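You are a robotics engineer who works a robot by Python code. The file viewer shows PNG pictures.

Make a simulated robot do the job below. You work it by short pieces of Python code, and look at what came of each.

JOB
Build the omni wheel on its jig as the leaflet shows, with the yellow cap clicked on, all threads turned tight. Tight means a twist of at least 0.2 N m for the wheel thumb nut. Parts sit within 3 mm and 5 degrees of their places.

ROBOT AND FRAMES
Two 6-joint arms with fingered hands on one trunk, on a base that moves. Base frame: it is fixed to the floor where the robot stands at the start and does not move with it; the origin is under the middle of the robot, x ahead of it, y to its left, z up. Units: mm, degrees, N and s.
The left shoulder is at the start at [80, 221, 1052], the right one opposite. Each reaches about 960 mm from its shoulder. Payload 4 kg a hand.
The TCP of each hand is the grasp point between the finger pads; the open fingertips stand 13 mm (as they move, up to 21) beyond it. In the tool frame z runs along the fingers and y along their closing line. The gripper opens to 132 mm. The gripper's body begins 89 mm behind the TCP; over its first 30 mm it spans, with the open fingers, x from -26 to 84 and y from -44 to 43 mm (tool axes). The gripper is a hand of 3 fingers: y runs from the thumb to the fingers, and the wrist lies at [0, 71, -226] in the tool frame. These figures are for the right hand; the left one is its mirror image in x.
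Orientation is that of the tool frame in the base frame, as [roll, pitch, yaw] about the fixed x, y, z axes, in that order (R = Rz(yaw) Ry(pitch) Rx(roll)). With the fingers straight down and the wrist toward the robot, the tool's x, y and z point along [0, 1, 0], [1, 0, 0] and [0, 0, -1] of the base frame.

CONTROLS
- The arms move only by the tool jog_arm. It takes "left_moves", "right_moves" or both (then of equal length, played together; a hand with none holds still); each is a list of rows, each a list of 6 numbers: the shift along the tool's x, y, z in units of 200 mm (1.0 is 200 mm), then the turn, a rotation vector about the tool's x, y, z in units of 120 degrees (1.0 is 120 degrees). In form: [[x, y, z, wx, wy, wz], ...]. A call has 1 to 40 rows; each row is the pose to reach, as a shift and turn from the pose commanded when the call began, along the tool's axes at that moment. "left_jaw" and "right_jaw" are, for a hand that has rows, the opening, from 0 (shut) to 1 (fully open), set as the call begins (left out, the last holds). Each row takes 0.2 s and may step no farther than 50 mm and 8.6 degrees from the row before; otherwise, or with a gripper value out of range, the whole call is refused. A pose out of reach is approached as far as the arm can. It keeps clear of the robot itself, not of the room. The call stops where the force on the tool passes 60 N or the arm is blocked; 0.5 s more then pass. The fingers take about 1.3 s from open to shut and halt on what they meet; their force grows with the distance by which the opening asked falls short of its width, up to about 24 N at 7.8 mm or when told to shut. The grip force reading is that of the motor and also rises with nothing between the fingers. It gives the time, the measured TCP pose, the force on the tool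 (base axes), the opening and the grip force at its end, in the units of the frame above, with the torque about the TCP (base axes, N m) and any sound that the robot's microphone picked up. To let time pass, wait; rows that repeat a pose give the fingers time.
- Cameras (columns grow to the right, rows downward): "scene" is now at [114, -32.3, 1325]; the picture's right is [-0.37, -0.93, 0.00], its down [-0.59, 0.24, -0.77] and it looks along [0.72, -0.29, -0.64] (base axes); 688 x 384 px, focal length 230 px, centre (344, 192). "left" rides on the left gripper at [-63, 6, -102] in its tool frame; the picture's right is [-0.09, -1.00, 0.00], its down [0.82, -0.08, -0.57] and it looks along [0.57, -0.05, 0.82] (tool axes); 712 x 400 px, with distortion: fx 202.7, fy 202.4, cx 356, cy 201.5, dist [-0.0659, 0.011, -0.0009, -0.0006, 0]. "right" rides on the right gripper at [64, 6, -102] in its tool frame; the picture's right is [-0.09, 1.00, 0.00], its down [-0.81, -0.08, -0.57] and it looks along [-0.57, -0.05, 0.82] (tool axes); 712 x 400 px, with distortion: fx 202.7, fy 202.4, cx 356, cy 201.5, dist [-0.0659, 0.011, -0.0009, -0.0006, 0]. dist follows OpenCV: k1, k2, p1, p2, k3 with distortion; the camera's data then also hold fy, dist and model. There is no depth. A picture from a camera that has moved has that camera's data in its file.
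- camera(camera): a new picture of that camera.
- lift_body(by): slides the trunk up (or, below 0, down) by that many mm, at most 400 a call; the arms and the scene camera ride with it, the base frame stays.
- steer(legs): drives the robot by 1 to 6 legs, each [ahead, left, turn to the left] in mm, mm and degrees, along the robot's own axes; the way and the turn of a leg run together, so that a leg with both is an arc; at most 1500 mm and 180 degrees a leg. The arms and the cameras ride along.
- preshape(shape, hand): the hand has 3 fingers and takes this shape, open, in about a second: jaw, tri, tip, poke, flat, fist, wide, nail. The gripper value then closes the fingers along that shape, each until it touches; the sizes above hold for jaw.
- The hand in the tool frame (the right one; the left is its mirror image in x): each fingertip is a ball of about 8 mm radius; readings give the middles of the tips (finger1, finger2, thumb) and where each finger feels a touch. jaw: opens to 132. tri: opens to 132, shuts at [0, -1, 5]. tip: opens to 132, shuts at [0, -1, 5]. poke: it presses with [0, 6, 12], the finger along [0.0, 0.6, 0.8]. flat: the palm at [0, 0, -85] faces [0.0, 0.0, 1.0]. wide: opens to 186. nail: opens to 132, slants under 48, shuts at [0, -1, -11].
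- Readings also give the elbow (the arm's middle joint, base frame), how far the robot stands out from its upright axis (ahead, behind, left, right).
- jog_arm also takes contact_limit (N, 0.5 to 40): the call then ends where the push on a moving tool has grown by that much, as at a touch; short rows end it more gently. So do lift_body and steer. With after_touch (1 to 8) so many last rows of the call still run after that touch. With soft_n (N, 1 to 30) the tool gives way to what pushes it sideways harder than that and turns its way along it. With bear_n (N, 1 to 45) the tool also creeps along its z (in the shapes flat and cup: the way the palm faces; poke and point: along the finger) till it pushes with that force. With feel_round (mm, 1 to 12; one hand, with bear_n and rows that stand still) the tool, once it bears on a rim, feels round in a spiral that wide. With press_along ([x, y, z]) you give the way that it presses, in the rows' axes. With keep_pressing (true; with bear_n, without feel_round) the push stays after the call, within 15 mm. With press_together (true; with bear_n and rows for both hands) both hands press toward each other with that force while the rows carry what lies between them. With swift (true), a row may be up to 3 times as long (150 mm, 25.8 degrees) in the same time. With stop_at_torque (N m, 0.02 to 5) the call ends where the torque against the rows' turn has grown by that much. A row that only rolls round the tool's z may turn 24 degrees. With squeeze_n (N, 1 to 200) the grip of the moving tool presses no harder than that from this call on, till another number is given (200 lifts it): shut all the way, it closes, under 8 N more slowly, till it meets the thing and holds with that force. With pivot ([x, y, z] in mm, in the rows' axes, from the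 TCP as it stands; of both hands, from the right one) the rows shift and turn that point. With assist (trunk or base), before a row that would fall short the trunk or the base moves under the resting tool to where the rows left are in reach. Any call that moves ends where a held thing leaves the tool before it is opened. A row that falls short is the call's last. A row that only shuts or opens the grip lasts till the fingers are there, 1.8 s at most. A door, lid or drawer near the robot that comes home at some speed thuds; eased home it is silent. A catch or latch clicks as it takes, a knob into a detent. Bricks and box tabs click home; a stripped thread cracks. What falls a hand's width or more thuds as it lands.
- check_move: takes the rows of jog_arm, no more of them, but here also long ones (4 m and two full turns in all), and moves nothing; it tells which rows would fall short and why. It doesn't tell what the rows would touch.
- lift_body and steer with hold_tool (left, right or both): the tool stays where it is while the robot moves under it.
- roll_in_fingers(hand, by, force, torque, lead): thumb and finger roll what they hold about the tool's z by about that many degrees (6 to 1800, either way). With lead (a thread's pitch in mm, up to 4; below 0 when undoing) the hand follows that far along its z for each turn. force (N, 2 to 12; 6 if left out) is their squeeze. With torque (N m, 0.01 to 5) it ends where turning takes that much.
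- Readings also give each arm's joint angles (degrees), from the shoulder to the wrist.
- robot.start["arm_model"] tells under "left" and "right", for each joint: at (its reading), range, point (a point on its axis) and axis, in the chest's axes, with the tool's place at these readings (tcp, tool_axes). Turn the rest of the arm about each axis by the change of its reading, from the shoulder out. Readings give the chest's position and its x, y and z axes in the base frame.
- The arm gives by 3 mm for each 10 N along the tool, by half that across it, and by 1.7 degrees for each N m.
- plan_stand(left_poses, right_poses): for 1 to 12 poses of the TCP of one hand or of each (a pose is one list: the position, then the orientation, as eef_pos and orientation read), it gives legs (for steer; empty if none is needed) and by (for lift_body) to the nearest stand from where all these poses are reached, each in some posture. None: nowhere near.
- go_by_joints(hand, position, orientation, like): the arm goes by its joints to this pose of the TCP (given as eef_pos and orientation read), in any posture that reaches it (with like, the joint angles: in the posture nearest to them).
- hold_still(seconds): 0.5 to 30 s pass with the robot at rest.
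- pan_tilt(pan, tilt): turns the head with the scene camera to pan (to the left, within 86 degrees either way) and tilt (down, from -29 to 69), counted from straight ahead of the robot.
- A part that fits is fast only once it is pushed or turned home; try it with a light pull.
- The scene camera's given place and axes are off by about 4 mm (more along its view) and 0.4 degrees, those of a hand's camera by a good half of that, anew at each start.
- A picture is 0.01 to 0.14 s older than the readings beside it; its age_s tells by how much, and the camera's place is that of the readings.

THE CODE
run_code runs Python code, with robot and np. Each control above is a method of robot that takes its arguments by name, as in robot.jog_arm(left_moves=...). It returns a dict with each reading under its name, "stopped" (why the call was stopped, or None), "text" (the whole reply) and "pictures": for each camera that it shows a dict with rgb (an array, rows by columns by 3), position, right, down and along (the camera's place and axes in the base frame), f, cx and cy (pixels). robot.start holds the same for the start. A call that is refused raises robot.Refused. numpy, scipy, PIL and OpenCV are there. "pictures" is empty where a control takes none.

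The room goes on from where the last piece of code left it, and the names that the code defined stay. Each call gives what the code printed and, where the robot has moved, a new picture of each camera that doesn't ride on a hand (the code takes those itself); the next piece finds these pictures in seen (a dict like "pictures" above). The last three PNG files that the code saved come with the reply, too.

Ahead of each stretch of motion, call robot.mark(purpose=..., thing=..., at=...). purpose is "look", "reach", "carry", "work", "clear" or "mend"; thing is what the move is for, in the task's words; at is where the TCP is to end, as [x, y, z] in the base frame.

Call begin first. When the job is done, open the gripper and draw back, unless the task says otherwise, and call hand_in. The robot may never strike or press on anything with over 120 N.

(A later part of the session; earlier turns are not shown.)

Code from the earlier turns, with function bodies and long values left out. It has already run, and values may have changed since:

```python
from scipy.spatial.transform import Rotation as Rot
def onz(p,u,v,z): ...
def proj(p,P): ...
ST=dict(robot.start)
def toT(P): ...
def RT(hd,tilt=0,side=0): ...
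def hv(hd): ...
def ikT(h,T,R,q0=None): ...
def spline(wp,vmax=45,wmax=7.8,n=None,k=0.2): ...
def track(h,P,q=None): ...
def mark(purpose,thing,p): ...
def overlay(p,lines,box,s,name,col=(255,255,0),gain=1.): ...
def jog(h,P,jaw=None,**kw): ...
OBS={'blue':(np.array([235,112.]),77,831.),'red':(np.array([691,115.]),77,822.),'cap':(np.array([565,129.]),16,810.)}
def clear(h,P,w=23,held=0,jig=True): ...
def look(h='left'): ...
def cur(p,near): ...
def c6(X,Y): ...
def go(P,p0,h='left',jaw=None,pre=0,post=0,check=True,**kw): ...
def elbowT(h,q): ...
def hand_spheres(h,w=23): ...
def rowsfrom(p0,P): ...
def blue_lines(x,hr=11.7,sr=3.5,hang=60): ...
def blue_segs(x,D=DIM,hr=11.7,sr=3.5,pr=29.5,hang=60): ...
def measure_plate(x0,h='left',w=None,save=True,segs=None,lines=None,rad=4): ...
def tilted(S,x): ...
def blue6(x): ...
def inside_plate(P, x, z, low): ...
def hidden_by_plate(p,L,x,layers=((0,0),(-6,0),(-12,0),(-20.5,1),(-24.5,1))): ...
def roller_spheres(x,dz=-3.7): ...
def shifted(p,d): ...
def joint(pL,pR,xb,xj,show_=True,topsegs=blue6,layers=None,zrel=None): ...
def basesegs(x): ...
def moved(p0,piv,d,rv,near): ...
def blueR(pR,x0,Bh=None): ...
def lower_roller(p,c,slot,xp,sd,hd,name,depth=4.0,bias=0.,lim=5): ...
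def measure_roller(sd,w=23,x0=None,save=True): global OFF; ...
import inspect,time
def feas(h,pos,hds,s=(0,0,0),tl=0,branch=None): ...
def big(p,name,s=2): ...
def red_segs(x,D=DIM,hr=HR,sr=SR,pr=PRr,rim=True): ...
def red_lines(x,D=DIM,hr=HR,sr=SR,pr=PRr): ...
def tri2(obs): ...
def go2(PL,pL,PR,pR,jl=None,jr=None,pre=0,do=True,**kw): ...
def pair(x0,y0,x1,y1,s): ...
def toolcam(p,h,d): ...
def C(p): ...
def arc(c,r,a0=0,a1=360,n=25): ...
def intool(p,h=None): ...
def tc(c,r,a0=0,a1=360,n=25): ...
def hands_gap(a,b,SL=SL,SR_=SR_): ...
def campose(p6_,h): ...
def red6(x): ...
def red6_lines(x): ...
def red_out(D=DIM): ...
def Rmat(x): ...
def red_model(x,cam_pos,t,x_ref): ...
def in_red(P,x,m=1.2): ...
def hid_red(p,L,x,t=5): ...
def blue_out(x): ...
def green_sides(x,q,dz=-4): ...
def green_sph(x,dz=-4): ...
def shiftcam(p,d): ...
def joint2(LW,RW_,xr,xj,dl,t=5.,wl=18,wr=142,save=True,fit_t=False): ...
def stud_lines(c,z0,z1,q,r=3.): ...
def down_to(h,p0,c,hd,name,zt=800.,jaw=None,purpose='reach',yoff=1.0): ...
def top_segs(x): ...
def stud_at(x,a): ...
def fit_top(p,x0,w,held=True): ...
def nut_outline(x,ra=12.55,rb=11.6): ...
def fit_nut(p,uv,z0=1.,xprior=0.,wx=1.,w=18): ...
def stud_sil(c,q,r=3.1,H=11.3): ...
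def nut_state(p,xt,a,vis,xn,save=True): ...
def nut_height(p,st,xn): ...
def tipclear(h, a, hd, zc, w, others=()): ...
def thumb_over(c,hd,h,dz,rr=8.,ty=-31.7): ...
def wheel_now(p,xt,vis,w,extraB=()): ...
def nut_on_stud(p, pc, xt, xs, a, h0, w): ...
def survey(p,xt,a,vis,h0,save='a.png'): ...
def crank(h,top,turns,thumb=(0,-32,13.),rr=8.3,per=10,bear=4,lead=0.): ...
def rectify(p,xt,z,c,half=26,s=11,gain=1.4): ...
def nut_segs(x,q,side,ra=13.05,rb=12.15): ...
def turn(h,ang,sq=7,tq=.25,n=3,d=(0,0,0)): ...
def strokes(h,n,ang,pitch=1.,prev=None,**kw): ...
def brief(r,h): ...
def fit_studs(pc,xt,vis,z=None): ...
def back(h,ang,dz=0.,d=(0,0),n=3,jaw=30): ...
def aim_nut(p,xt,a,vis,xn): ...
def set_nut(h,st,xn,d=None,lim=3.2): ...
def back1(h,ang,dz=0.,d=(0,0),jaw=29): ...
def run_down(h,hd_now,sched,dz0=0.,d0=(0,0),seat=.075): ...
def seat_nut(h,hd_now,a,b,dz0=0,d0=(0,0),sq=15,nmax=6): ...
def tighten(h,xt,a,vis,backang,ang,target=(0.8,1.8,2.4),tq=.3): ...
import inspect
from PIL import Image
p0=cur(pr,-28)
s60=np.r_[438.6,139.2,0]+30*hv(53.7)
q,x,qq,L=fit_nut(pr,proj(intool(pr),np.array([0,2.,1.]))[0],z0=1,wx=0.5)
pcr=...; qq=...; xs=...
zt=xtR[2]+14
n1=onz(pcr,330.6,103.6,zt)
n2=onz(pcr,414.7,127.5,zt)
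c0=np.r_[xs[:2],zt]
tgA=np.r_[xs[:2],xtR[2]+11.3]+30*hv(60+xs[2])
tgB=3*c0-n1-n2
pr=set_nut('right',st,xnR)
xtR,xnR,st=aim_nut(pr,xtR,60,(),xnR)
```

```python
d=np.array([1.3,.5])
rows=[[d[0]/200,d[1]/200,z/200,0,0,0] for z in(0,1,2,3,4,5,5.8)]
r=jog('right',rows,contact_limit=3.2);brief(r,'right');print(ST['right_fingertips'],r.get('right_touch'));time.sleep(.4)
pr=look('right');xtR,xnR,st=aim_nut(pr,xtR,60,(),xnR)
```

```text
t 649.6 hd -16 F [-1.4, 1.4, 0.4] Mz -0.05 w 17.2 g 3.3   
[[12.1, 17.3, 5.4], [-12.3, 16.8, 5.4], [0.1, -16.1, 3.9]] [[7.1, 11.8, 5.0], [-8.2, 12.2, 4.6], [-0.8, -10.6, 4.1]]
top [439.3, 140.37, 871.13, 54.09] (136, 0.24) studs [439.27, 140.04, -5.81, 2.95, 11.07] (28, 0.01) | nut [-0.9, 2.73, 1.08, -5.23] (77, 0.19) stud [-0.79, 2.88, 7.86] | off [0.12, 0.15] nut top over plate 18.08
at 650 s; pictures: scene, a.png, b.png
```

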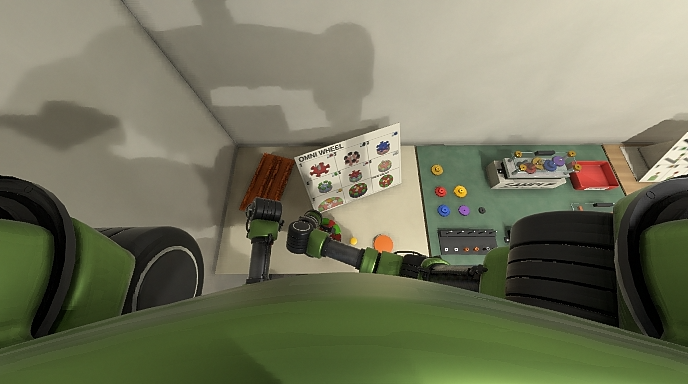

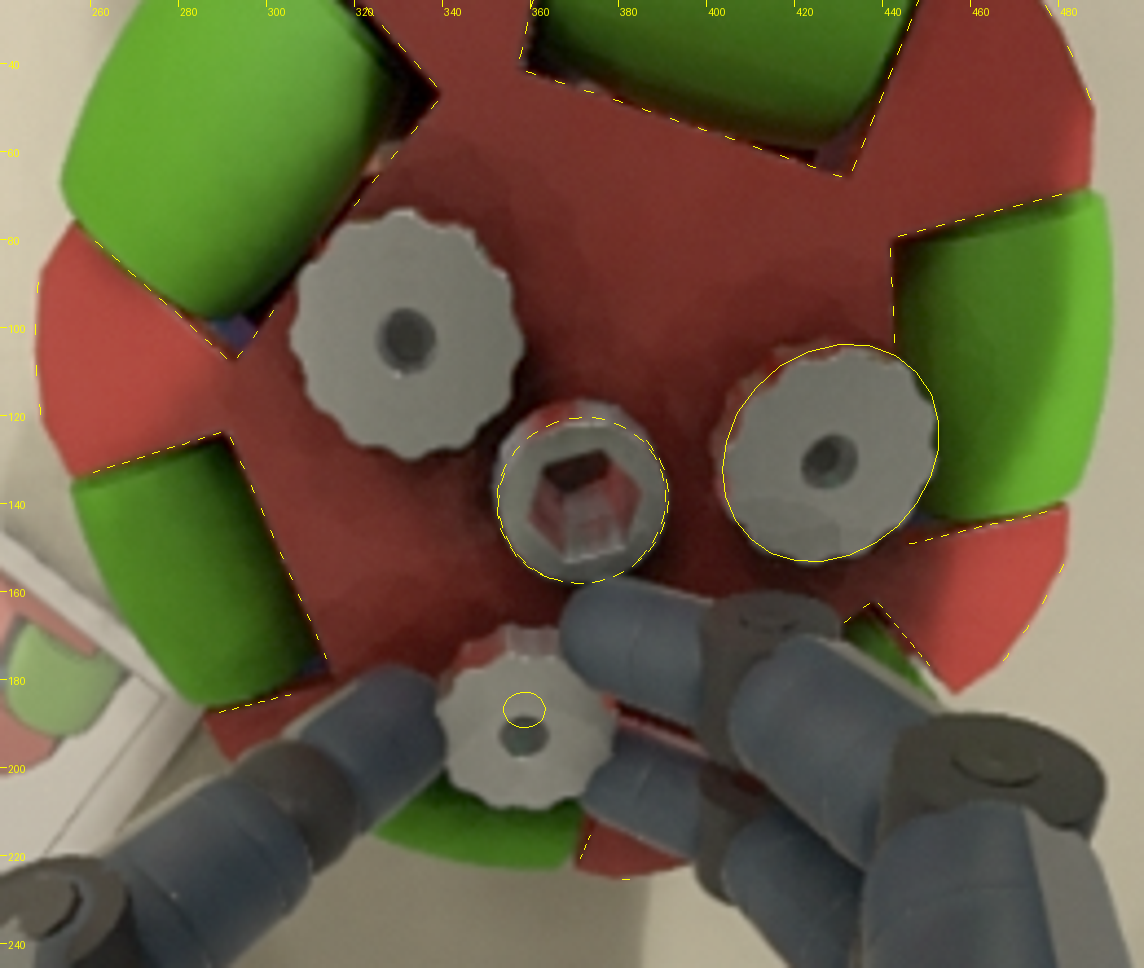

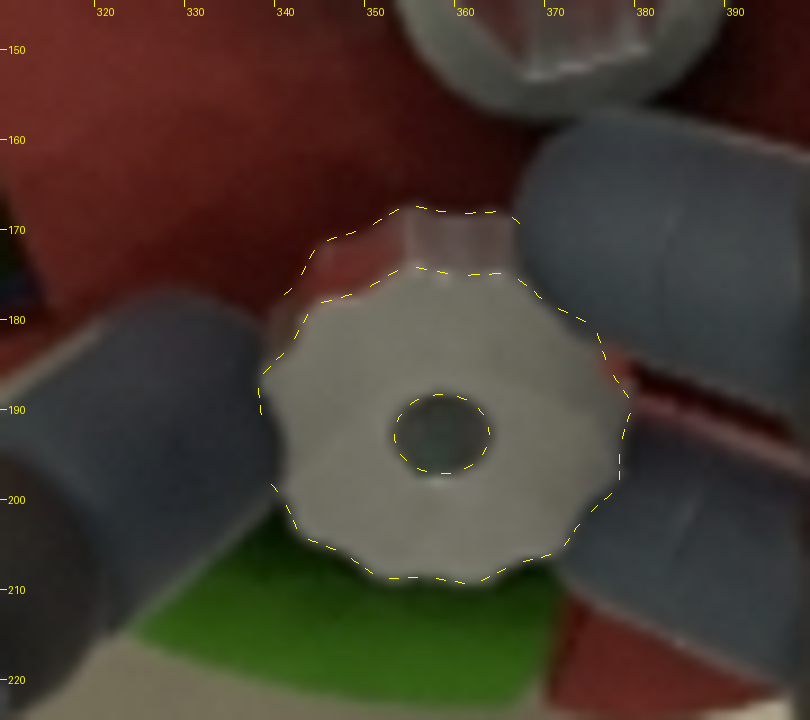

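```python
mark('work','thumb nut',np.r_[tgA[:2],xtR[2]+19])
rows=[[0,0,0.0,0,0,a/120] for a in(10,25,40,52)]
r=jog('right',rows,jaw=0,squeeze_n=7,stop_at_torque=.2,pivot=[-.9,2.7,0]);brief(r,'right');print(ST['right_fingertips'])
time.sleep(.3);pr=look('right');print(cur(pr,-68).round(1))
NUTS_ON=[180,-60]
xtR,xnS,pcr=survey(pr,xtR,60,(),18.);print('ph %.1f'%((xnS[3]-xtR[3])%30))
```

```text
t 650.8 hd -40 F [-0.5, 2.0, -1.6] Mz 0.05 w 17.1 g 6.9   
[[12.0, 16.0, 5.0], [-12.3, 16.8, 5.4], [-0.4, -15.4, 4.1]]
[417.  158.2 890.1 -40.    0.4  -0.1]
top [438.71, 139.57, 871.36, 54.2] studs [438.71, 139.57, -5.7] ((145, 0.25), None)
nut top over plate 17.91 phase 0.2 (210, 0.01) slack [-0.13, -0.16] top in tool [-1.3, 2.81, 0.79]
ph 6.0
at 651 s; pictures: scene, a.png
```

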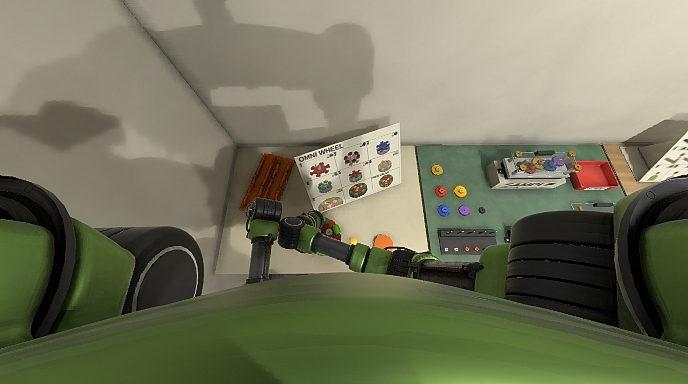

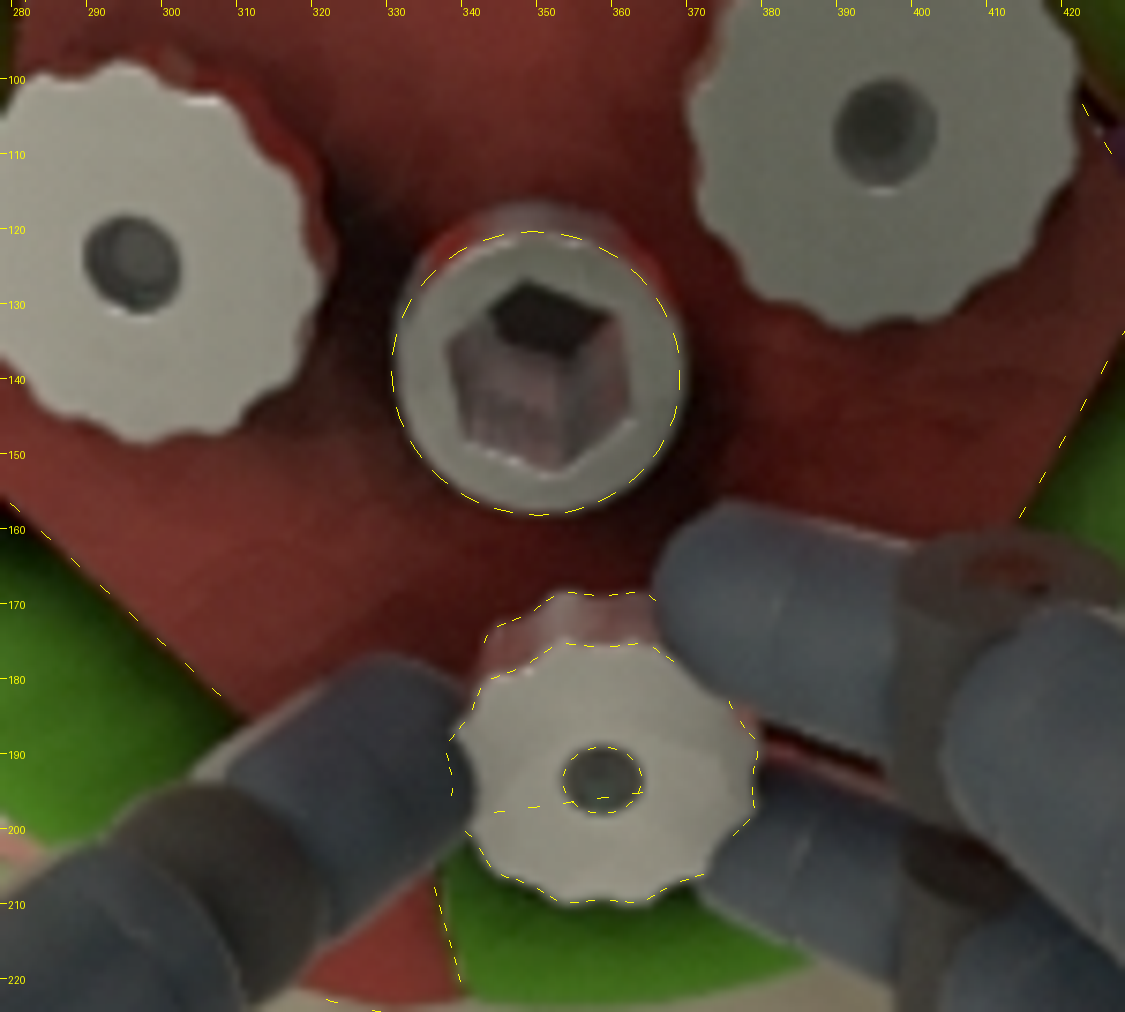

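```python
print(r['text'])
print(robot.check_move(right_moves=[[0,0,0,0,0,a/120] for a in(5,10,15,20,25,30)])['text'])
print(robot.check_move(right_moves=[[0,0,0,0,0,-a/120] for a in(10,20,30,40,50,60,70)])['text'])
```

```text
time_s: 650.8
left_eef_pos: [751.1, -40.9, 926.9]
left_orientation: [176.2, 0.2, -48.4]
left_ft_force: [-0.3, -0.2, 0.6]
left_wrist_torque: [0.0, 0.01, 0.01]
left_width: 31.9
left_grasp_force: 0.0
left_shape: tip
left_fingertips: [[-12.4, 23.4, 5.4], [12.1, 23.6, 4.6], [-0.4, -25.3, 4.0]]
left_joint angles: [1.5, -28.6, 0.0, 116.2, -34.2, -74.2, -108.5]
left_elbow: [398.6, 62.7, 1207.8]
right_eef_pos: [662.2, -184.1, 887.7]
right_orientation: [-179.7, 0.0, -155.8]
right_ft_force: [-0.4, 2.0, 1.6]
right_wrist_torque: [0.04, -0.03, 0.05]
right_width: 17.1
right_grasp_force: 6.9
right_shape: tip
right_fingertips: [[12.0, 16.0, 5.0], [-12.3, 16.8, 5.4], [-0.4, -15.4, 4.1]]
right_touch: [[8.0, 12.0, 4.8], [-8.5, 12.9, 5.9], [-1.5, -10.6, 3.5]]
right_joint angles: [-69.5, 4.6, 0.0, 79.7, 142.0, 98.0, 108.7]
right_elbow: [389.3, -350.2, 1184.1]
right hand out of reach, approached as far as the arm can: row 3 (row 3: the arm would meet the other arm; short by 1.0 mm and 15.0 degrees)
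right joints allow a turn about the tool's z of: [0.0, -80.0]
trunk travel left (down, up): [-809.0, 31.0]
robot x, y, heading: [363.6, -163.7, -25.7]
stands out: [334.0, 290.0, 346.0, 312.0]
chest position: [364.2, -163.4, 1556.7]
chest axes: [[0.9002, -0.4355, -0.0003], [0.4355, 0.9002, -0.0009], [0.0006, 0.0007, 1.0]]
head pan, tilt: [0.1, 68.7]
right hand would fall short: row 1, 2, 3, 4, 5, 6 (row 1: the arm would meet the other arm; short by 0.0 mm and 5.0 degrees; no clear posture reaches the last pose from here; it does with the base 0.0 mm ahead and 100.0 to the left; it does with the tool turned by [12.0, 9.0, 0.0] degrees about the base axes; with assist the robot looks for a place from which the rows are in reach)
right fingertips at the last pose, as now bent (base frame): [[652.0, -166.0, 883.0], [676.0, -168.0, 883.0], [661.0, -198.0, 884.0]]
every row is in reach
right fingertips at the last pose, as now bent (base frame): [[647.0, -196.0, 883.0], [644.0, -173.0, 883.0], [677.0, -182.0, 884.0]]
at 651 s; pictures: scene
```

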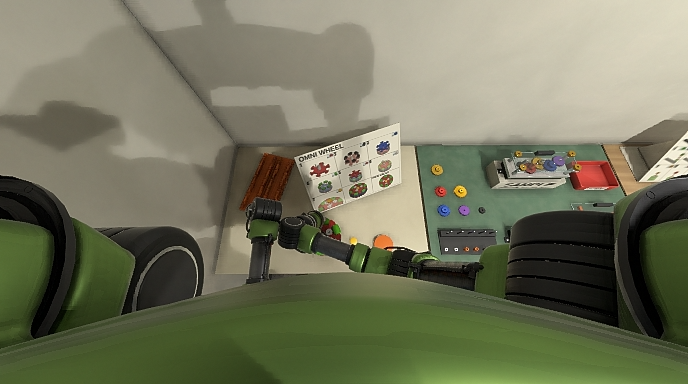

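```python
pl=look('left');pL=cur(pl,-292);print(pL.round(1))
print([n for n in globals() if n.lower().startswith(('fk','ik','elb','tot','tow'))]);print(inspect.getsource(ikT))
print('elbow T',toT(np.array(ST['left_elbow'])) if 'toT' in globals() else None)
pRq=np.r_[416,158,886,-72,0,0]
print('gap now',hands_gap(pL,np.r_[417,158,890,-40,0,0]))
for w in([190,150,930,-292,-4,0],[170,130,935,-292,-4,0],[160,110,935,-285,-4,0],[180,110,935,-292,-4,0]):
    w=np.array(w,float);P=spline([pL,w]);Q,e=track('left',P);print(w,hands_gap(w,pRq).round(1),clear('left',P,32),Q[-1].round(0),e)
    print(robot.check_move(left_moves=rowsfrom(pL,P))['text'].split('\n')[0])
print(OBS)
```

```text
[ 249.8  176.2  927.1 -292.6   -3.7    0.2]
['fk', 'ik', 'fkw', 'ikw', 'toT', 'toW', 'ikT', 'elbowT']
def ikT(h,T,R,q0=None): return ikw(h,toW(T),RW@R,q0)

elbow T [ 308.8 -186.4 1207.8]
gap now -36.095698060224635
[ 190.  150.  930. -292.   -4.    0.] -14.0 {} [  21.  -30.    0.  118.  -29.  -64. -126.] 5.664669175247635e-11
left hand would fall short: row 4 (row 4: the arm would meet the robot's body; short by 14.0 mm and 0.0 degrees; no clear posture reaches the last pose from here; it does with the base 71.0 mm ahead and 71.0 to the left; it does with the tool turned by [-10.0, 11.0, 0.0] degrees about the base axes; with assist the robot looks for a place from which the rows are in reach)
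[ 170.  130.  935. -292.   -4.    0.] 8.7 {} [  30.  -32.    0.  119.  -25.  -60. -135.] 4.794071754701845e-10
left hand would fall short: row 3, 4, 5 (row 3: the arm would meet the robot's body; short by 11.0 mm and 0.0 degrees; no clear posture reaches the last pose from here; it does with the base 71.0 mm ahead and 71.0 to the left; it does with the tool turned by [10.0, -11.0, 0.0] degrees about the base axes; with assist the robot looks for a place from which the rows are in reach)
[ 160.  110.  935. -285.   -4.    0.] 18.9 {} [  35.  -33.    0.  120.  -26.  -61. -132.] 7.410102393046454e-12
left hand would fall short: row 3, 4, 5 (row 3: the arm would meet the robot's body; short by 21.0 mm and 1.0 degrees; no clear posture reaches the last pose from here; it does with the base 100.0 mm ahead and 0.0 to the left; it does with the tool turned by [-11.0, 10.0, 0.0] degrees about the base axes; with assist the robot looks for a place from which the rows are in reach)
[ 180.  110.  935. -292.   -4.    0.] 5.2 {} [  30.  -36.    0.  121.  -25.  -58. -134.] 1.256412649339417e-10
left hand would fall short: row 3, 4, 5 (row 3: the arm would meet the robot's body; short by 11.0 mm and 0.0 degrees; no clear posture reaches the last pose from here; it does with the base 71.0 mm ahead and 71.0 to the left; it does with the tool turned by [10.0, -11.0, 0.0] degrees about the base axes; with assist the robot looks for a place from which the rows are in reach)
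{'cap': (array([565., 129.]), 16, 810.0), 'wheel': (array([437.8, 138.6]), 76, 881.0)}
at 651 s; pictures: scene
```

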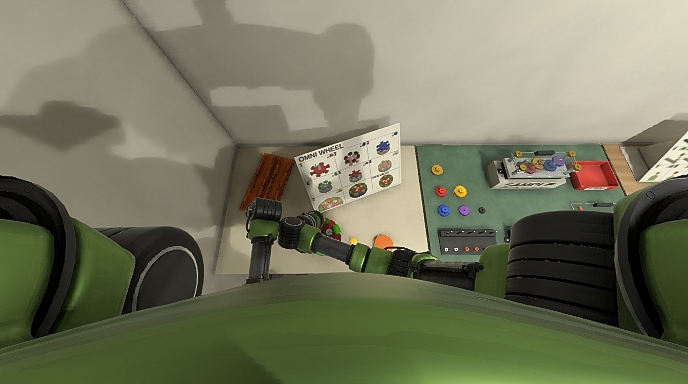

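```python
res=[]
for u in(130,160,190,220):
  for n in(150,200,250,300):
    for hd in(-330,-310,-292,-270):
      for tl in(-20,-4,15,30):
        w=np.array([u,n,935,hd,tl,0.]);g=hands_gap(w,pRq)
        if g<15: continue
        c=clear('left',[w],32)
        if min([v[0] for v in c.values()]+[99])<55: continue
        P=spline([pL,w]);Q,e=track('left',P)
        if e>.1: continue
        el=elbowT('left',Q[-1]);cost=np.linalg.norm(w[:3]-pL[:3])+2*np.linalg.norm(w[3:]-pL[3:])
        res.append((round(cost),w.tolist(),round(g),np.round(el).tolist()))
res.sort()
k=0
for c,w,g,el in res[:60]:
    P=spline([pL,np.array(w)]);t=robot.check_move(left_moves=rowsfrom(pL,P))['text'].split('\n')[0]
    if 'every row' in t: print(c,w,g,el);k+=1
    if k>=10:break
```

```text
72 [220.0, 200.0, 935.0, -292.0, -20.0, 0.0] 33 [337.0, -115.0, 1188.0]
87 [220.0, 200.0, 935.0, -310.0, -20.0, 0.0] 33 [335.0, -114.0, 1188.0]
95 [160.0, 200.0, 935.0, -292.0, -4.0, 0.0] 22 [348.0, -135.0, 1194.0]
95 [220.0, 200.0, 935.0, -270.0, -20.0, 0.0] 32 [338.0, -118.0, 1189.0]
97 [190.0, 200.0, 935.0, -292.0, -20.0, 0.0] 59 [338.0, -101.0, 1186.0]
97 [190.0, 250.0, 935.0, -292.0, -4.0, 0.0] 20 [322.0, -104.0, 1185.0]
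112 [190.0, 200.0, 935.0, -310.0, -20.0, 0.0] 59 [337.0, -100.0, 1186.0]
113 [220.0, 250.0, 935.0, -292.0, -20.0, 0.0] 59 [317.0, -73.0, 1181.0]
118 [160.0, 250.0, 935.0, -292.0, -4.0, 0.0] 42 [326.0, -94.0, 1184.0]
120 [220.0, 200.0, 935.0, -330.0, -20.0, 0.0] 32 [334.0, -113.0, 1188.0]
at 651 s; pictures: scene
```

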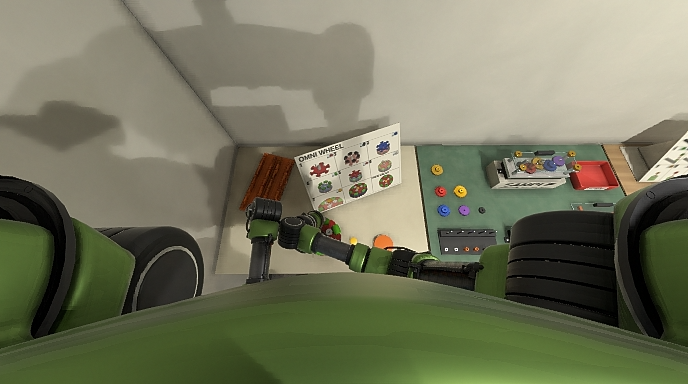

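```python
wL=np.array([200,210,935,-292,-20,0.]);P=spline([pL,wL]);print(clear('left',P,32),hands_gap(wL,pRq))
mark('clear','thumb nut',wL);r=go(P,pL,h='left')
print(robot.check_move(right_moves=[[0,0,0,0,0,a/120] for a in(5,10,15,20,25,30,35,40)])['text'])
pr=look('right');pp=cur(pr,-40)
for hd in(-50,-60,-70,-78):
    w=np.r_[pp[:2],886,hd,0,0];Q,e=track('right',spline([pp,w]));print(hd,clear('right',[w],30,jig=False),Q[-1].round(0))
```

```text
{} 54.22835000861417
t 652.9 stopped None
left [801.7, -12.2, 934.4] [159.9, 0.0, -47.8] F [-0.9, -0.3, 0.3] M [0.01, 0.03, 0.01] w 31.9 g 0.0 q [24.8, -15.9, 0.0, 110.0, -13.7, -79.6, -136.1]
   >> ['right_touch: [[8.7, 11.6, 4.9], [-8.9, 13.0, 4.5], [-0.9, -9.5, 4.0]]', "left joints allow a turn about the tool's z of: [30.0, -60.0]"]
every row is in reach
right fingertips at the last pose, as now bent (base frame): [[655.0, -165.0, 883.0], [678.0, -170.0, 883.0], [658.0, -198.0, 884.0]]
-50 {'wheel': (-8.3, 0)} [-68.   7.   0.  77. 145. 102. 116.]
-60 {'wheel': (-8.3, 0)} [-67.   8.   0.  75. 148. 107. 124.]
-70 {'wheel': (-8.3, 0)} [-66.  10.   0.  73. 152. 111. 133.]
-78 {'wheel': (-8.3, 0)} [-65.  11.   0.  71. 155. 114. 140.]
at 653 s; pictures: scene
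```

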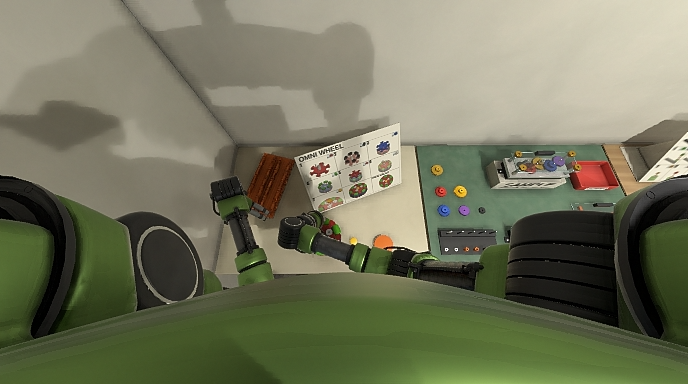

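```python
for hd in(-76,-80):print(hd,[tipclear('right',60,hd+6,zc,w,others=(180,-60)) for zc,w in((14.7,20),(14.7,29),(13,20),(13,29))])
mark('work','thumb nut',np.r_[tgA[:2],xtR[2]+19])
rows=[[0,0,0.0,0,0,a/120] for a in(12,25,36)]
r=jog('right',rows,jaw=0,squeeze_n=7,stop_at_torque=.2,pivot=[-1.2,2.7,0]);brief(r,'right');print(ST['right_fingertips'])
time.sleep(.2);pr=look('right');hd=cur(pr,-76)[3];print(cur(pr,-68).round(1))
xtR,xnS,pcr=survey(pr,xtR,60,(),17.8,save=None);print('ph %.1f'%((xnS[3]-xtR[3])%30))
tt=pcr['R'].T@(xnS[:3]-pcr['T']);ang=-15-hd;TG=np.array([0.1,1.3,2.6])
d=tt-Rot.from_euler('z',-ang,degrees=True).as_matrix()@TG;print(d)
r=back1('right',ang,dz=d[2],d=d[:2],jaw=29);time.sleep(.4)
pr=look('right');print(cur(pr,-15).round(1));xtR,xnS,pcr=survey(pr,xtR,60,(),17.8);print('ph %.1f'%((xnS[3]-xtR[3])%30))
```

```text
-76 [[5.1, 3.0, 12.9], [5.5, 2.2, 9.1], [4.3, 1.4, 12.8], [4.7, 0.5, 9.0]]
-80 [[3.9, 2.9, 12.2], [4.1, 2.0, 8.2], [3.1, 1.3, 12.1], [3.2, 0.4, 8.1]]
t 654.0 hd -76 F [3.8, 1.0, -2.3] Mz 0.06 w 16.4 g 7.2   
[[12.0, 16.0, 5.0], [-12.3, 16.8, 5.4], [-0.4, -15.4, 4.1]]
[417.6 156.5 888.7 -76.1   0.1   0.1]
top [439.22, 139.32, 869.99, 54.03] studs [439.22, 139.32, -5.87] ((151, 0.26), None)
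nut top over plate 17.80 phase 24.3 (209, 0.01) slack [-0.11, -0.05] top in tool [-1.01, 2.64, 0.93]
ph 0.3
[-2.2  2.1 -1.7]
t 656.1 hd -15 F [-0.0, 1.2, 0.7] Mz 0.01 w 30.6 g 0.1   
[415.3 159.5 890.7 -15.    0.3  -0.5]
top [438.56, 140.58, 870.61, 54.24] studs [438.56, 140.58, -5.66] ((133, 0.25), None)
nut top over plate 18.17 phase 24.0 (225, 0.01) slack [-0.09, -0.29] top in tool [-0.7, 1.97, 1.87]
ph 29.8
at 656 s; pictures: scene, a.png
```

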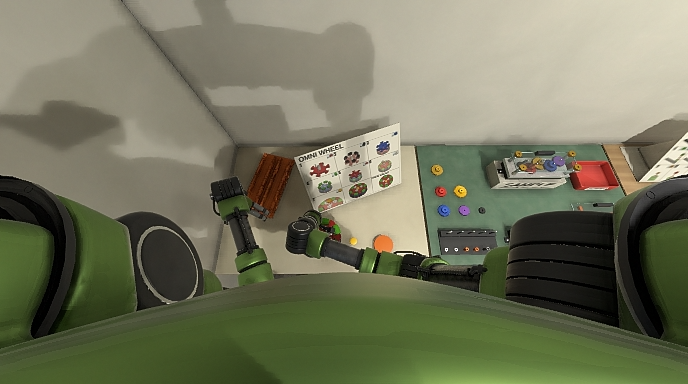

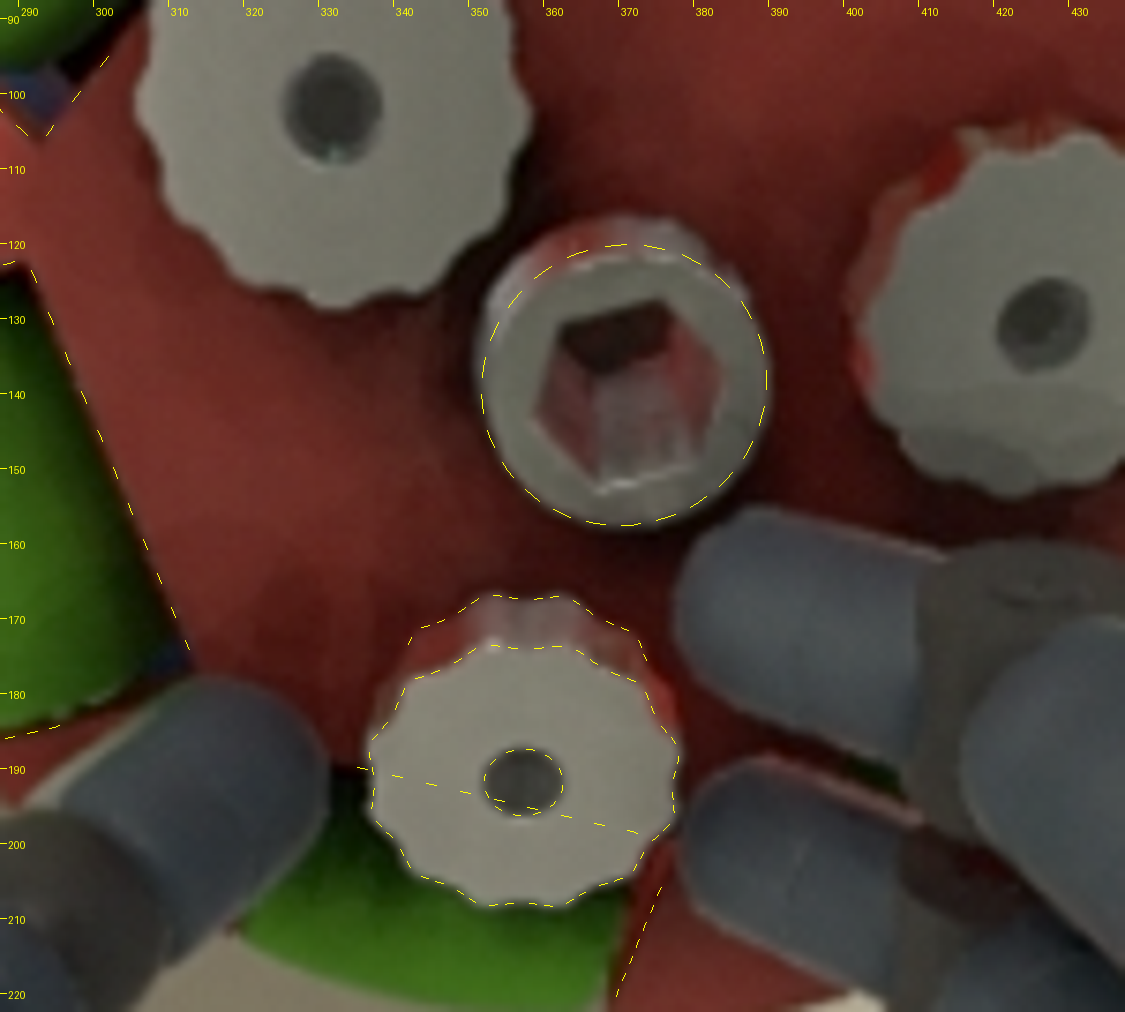

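```python
r=turn('right',60,d=(-.7,.7,-.6))
hd,ok=run_down('right',-75,[(-14,-75)]*6);print(hd,ok);time.sleep(.3)
pr=look('right');print(cur(pr,-75).round(1));xtR,xnS,pcr=survey(pr,xtR,60,(),17.);print('ph %.1f'%((xnS[3]-xtR[3])%30),ST['right_fingertips'])
```

```text
t 657.4 hd -75 F [-1.6, 0.3, 0.0] Mz -0.02 w 20.8 g 4.4   
t 659.5 hd -14 F [0.1, -0.6, -0.3] Mz 0.02 w 30.4 g 0.1   
t 661.5 hd -75 F [0.9, -1.3, -0.6] Mz 0.04 w 19.5 g 6.9   
t 663.6 hd -14 F [-0.4, -0.6, 0.4] Mz -0.01 w 28.9 g 0.2   
t 665.6 hd -75 F [-0.7, -3.4, 0.3] Mz 0.01 w 19.2 g 6.5   
t 667.7 hd -14 F [1.3, -0.7, 0.0] Mz 0.02 w 30.9 g 0.0   
t 669.7 hd -75 F [0.4, -1.9, 0.1] Mz 0.03 w 22.0 g 7.3   
t 671.8 hd -14 F [0.1, 1.0, -0.5] Mz 0.01 w 28.7 g 0.1   
t 673.8 hd -75 F [1.6, -2.9, -1.1] Mz 0.05 w 17.5 g 6.7   
t 676.1 hd -14 F [0.3, 0.8, 0.7] Mz 0.0 w 26.5 g 0.0   
t 678.1 hd -75 F [2.0, -3.8, -1.1] Mz 0.02 w 19.3 g 6.6   
t 680.2 hd -14 F [-0.1, 0.2, -0.1] Mz -0.01 w 27.3 g 0.1   
t 681.8 hd -75 F [0.0, -3.6, -0.4] Mz 0.03 w 18.8 g 6.6   
-75 True
[414.  158.4 889.5 -75.1   0.3   0.2]
top [437.99, 139.88, 871.18, 54.38] studs [437.99, 139.88, -5.52] ((155, 0.26), None)
nut top over plate 16.85 phase 6.2 (217, 0.01) slack [-0.08, -0.03] top in tool [0.93, 0.76, 1.46]
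ph 11.8 [[12.2, 17.5, 5.7], [-11.8, 15.0, 5.0], [-0.2, -17.8, 3.4]]
at 682 s; pictures: scene, a.png
```

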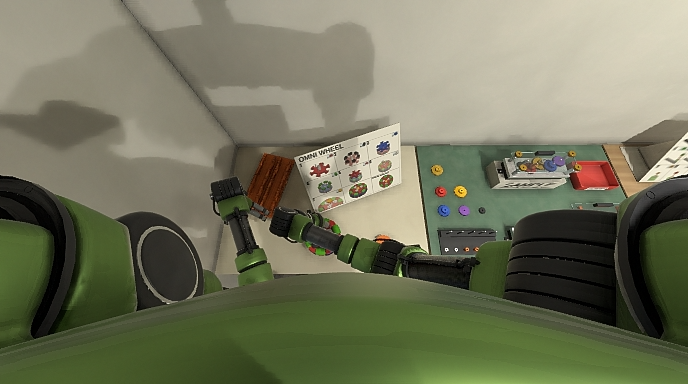

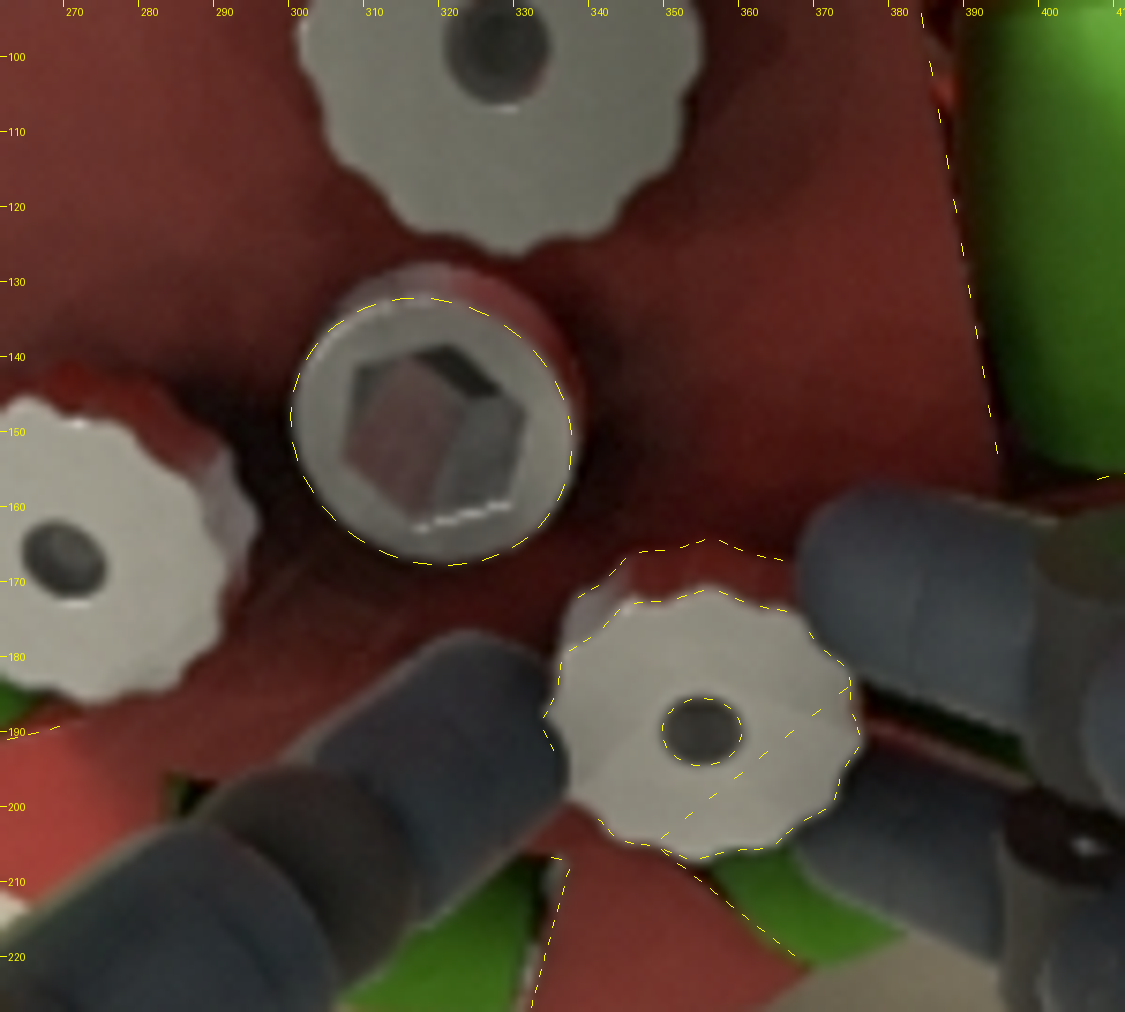

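```python
hd,ok=run_down('right',-75,[(-15,-74)]*8,dz0=-1.,d0=(.4,-.6));print(hd,ok);time.sleep(.3)
pr=look('right');print(cur(pr,-75).round(1));xtR,xnS,pcr=survey(pr,xtR,60,(),15.6);print('ph %.1f'%((xnS[3]-xtR[3])%30),ST['right_fingertips'])
```

```text
t 683.9 hd -15 F [0.1, -0.6, -0.1] Mz -0.02 w 28.5 g 0.0   
t 685.9 hd -74 F [1.7, -0.7, -0.3] Mz 0.06 w 18.8 g 7.0   
t 688.0 hd -15 F [0.3, 0.2, 0.0] Mz 0.02 w 27.8 g 0.0   
t 689.6 hd -74 F [2.3, -1.4, -1.0] Mz 0.01 w 17.0 g 7.1   
t 692.0 hd -15 F [1.1, 0.1, 0.5] Mz -0.01 w 30.1 g 0.1   
t 694.0 hd -74 F [1.8, 1.0, 0.1] Mz 0.05 w 18.6 g 7.2   
t 696.8 hd -15 F [-0.4, 0.5, -0.3] Mz 0.0 w 29.3 g 0.1   
t 698.8 hd -74 F [2.1, -0.3, -0.5] Mz 0.05 w 18.1 g 7.0   
t 701.1 hd -15 F [0.3, -0.9, 0.5] Mz 0.0 w 28.0 g 0.0   
t 703.0 hd -74 F [3.3, 1.9, -0.1] Mz 0.02 w 18.6 g 6.7   
t 705.6 hd -15 F [-0.9, 0.1, -0.0] Mz 0.03 w 29.5 g 0.0   
t 707.4 hd -74 F [3.2, 0.6, 0.5] Mz 0.02 w 19.3 g 7.2   
t 709.5 hd -15 F [-0.7, -0.5, -0.2] Mz 0.02 w 27.9 g 0.1   
t 711.5 hd -74 F [1.4, -1.5, -0.1] Mz 0.04 w 18.9 g 5.9   
t 713.6 hd -15 F [-0.2, 0.2, 0.8] Mz 0.04 w 28.3 g 0.1   
t 715.4 hd -74 F [0.1, -0.6, -0.5] Mz 0.03 w 18.8 g 6.8   
-74 True
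[414.3 157.5 888.9 -74.2   0.3   0.3]
top [438.2, 140.43, 870.6, 54.16] studs [438.2, 140.43, -5.74] ((146, 0.24), None)
nut top over plate 15.60 phase 27.6 (217, 0.0) slack [0.0, -0.01] top in tool [-0.54, 0.34, 2.73]
ph 3.4 [[12.6, 15.7, 5.1], [-12.6, 15.7, 4.9], [0.1, -18.7, 4.4]]
at 715 s; pictures: scene, a.png
```

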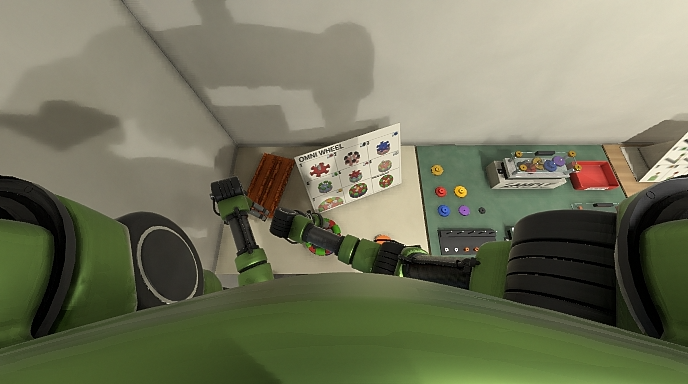

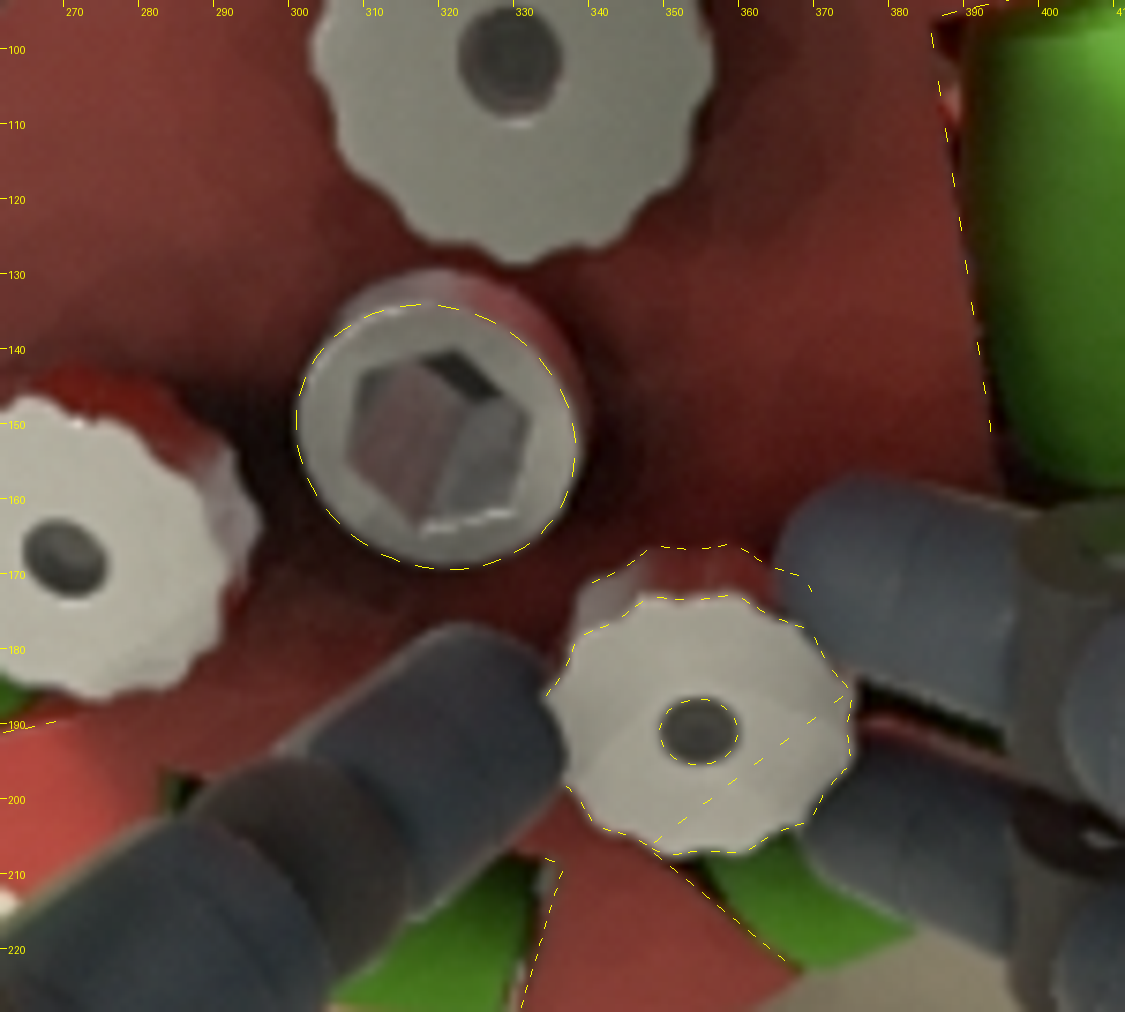

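```python
hd,ok=run_down('right',-74,[(-18,-71)]*4+[(-20,-68)]*4,dz0=0.,d0=(-.3,-.4));print(hd,ok);time.sleep(.3)
pr=look('right');print(cur(pr,-75).round(1));xtR,xnS,pcr=survey(pr,xtR,60,(),14.5);print('ph %.1f'%((xnS[3]-xtR[3])%30),ST['right_fingertips'])
```

```text
t 717.5 hd -18 F [0.0, -1.0, 0.8] Mz 0.01 w 28.1 g 0.0   
t 719.6 hd -71 F [2.1, -1.0, -0.2] Mz 0.06 w 18.1 g 6.9   
t 721.9 hd -18 F [0.1, 0.2, -0.2] Mz 0.02 w 28.3 g 0.1   
t 723.9 hd -71 F [2.6, -1.3, 0.3] Mz 0.0 w 17.6 g 7.1   
t 726.2 hd -18 F [0.3, 0.0, 0.8] Mz -0.01 w 27.3 g 0.1   
t 728.2 hd -71 F [1.2, -0.4, -0.1] Mz -0.01 w 19.5 g 6.2   
t 730.3 hd -18 F [-0.4, 0.2, 1.3] Mz 0.02 w 28.1 g 0.1   
t 732.3 hd -71 F [1.5, -1.9, -0.1] Mz 0.06 w 17.4 g 6.5   
t 734.7 hd -20 F [-0.1, -0.4, -0.2] Mz 0.01 w 27.0 g 0.1   
t 736.3 hd -68 F [2.9, -1.2, 0.6] Mz 0.05 w 18.2 g 7.1   
t 738.4 hd -20 F [-1.1, 0.4, -0.0] Mz 0.0 w 27.9 g 0.1   
t 740.4 hd -68 F [1.8, 0.1, 1.0] Mz 0.04 w 17.1 g 7.3   
t 742.4 hd -20 F [0.3, -0.8, -0.5] Mz -0.03 w 29.0 g 0.1   
t 744.5 hd -68 F [1.6, -0.8, 0.2] Mz 0.02 w 18.1 g 7.2   
t 746.5 hd -20 F [0.2, 1.4, 0.7] Mz 0.02 w 28.4 g 0.1   
t 748.5 hd -68 F [3.0, -0.2, -0.2] Mz 0.03 w 17.5 g 6.8   
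-68 True
[415.1 157.7 889.  -68.    0.1  -0.1]
top [437.28, 140.57, 871.58, 54.12] studs [437.28, 140.57, -5.78] ((155, 0.25), None)
nut top over plate 14.59 phase 3.3 (210, 0.01) slack [0.06, -0.0] top in tool [-1.13, 1.8, 2.78]
ph 9.1 [[12.0, 16.2, 3.9], [-11.8, 17.9, 5.3], [0.5, -16.9, 4.5]]
at 748 s; pictures: scene, a.png
```

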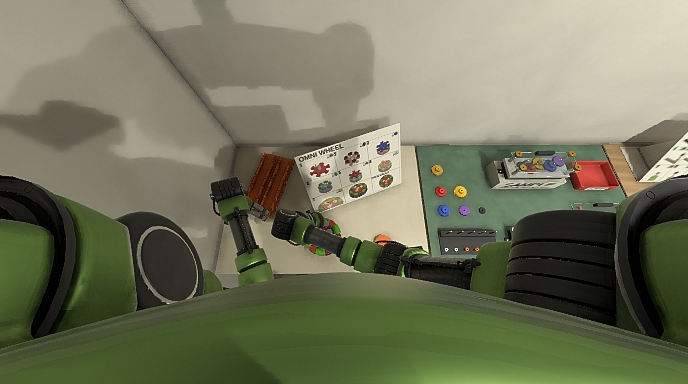

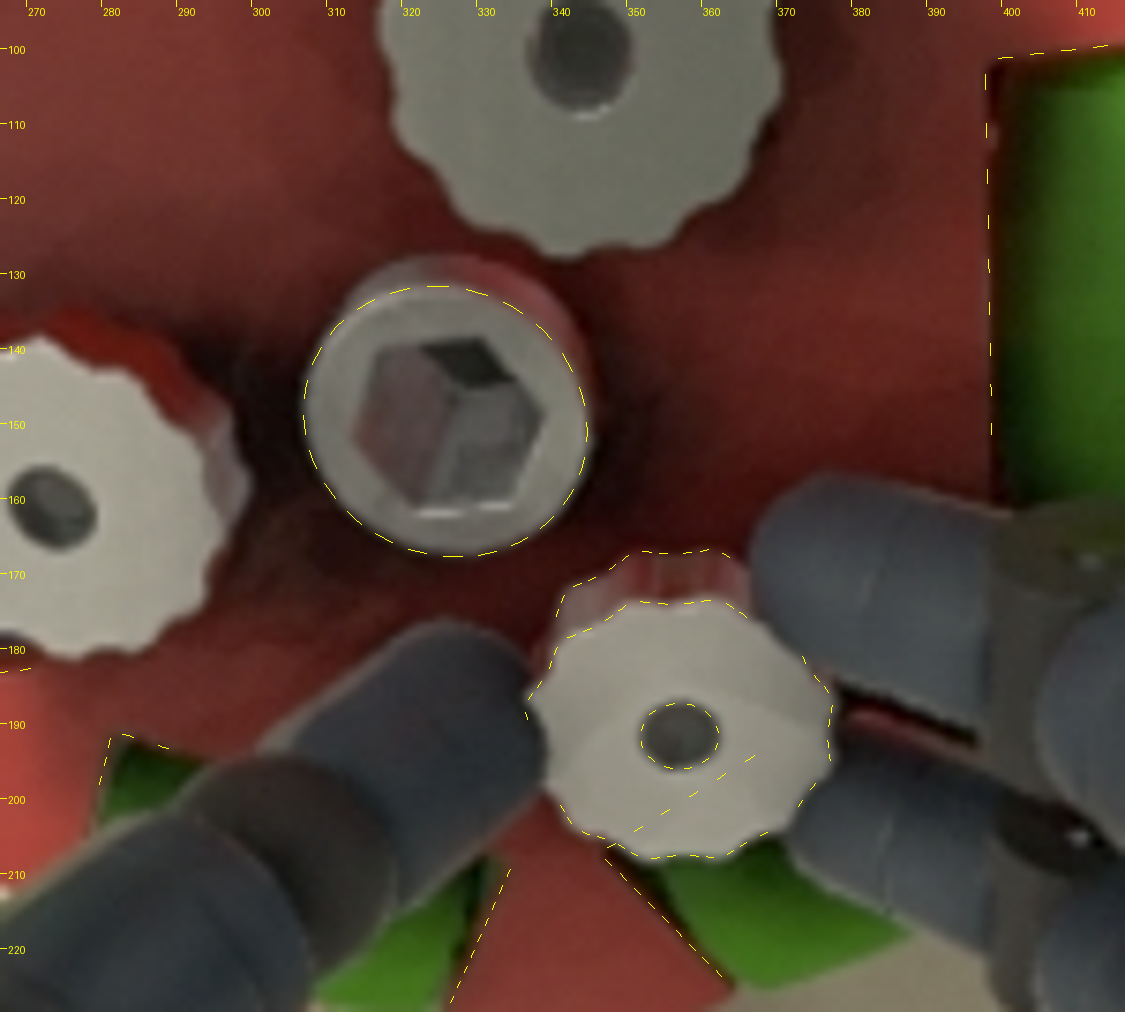

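```python
hd=seat_nut('right',-68,-21,-66,dz0=0.,d0=(-.9,.4),sq=13,nmax=6);print(hd);time.sleep(.3)
pr=look('right');print(cur(pr,-75).round(1));xtR,xnS,pcr=survey(pr,xtR,60,(),14.2);print('ph %.1f'%((xnS[3]-xtR[3])%30),ST['right_fingertips'])
```

```text
t 750.7 hd -21 F [0.1, -0.4, -0.1] Mz -0.01 w 29.1 g 0.0   
t 753.1 hd -66 F [-0.2, -2.3, -0.1] Mz 0.04 w 17.8 g 13.4   
t 755.2 hd -21 F [0.1, -0.4, -0.7] Mz 0.05 w 29.6 g 0.0   
t 757.2 hd -66 F [1.9, -1.6, 0.3] Mz 0.04 w 17.0 g 13.2   
t 759.2 hd -21 F [0.2, 0.6, 0.0] Mz 0.0 w 28.9 g 0.2   
t 761.6 hd -66 F [0.9, -2.4, 0.7] Mz 0.03 w 17.2 g 13.1   
t 763.7 hd -21 F [-0.7, -0.1, -0.3] Mz 0.02 w 29.4 g 0.0   
t 765.9 hd -66 F [2.8, -0.6, -0.7] Mz 0.06 w 17.8 g 12.7   
t 768.0 hd -21 F [-0.2, -0.2, -0.0] Mz 0.0 w 29.7 g 0.1   
t 770.2 hd -66 F [2.0, -1.1, -0.1] Mz 0.07 w 17.7 g 13.0   
t 772.3 hd -21 F [0.4, 0.1, 0.1] Mz -0.02 w 30.4 g 0.0   
t 774.3 hd -66 F [0.5, -3.3, 0.5] Mz 0.03 w 18.3 g 12.1   
-66
[416.  157.8 886.8 -66.2   0.1  -0.2]
top [439.34, 139.92, 869.99, 54.39] studs [439.34, 139.92, -5.51] ((158, 0.25), None)
nut top over plate 13.78 phase 12.7 (212, 0.01) slack [0.13, 0.03] top in tool [0.05, 1.05, 3.05]
ph 18.3 [[12.4, 16.3, 4.8], [-12.4, 15.5, 4.5], [-0.4, -18.0, 4.1]]
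at 775 s; pictures: scene, a.png
```

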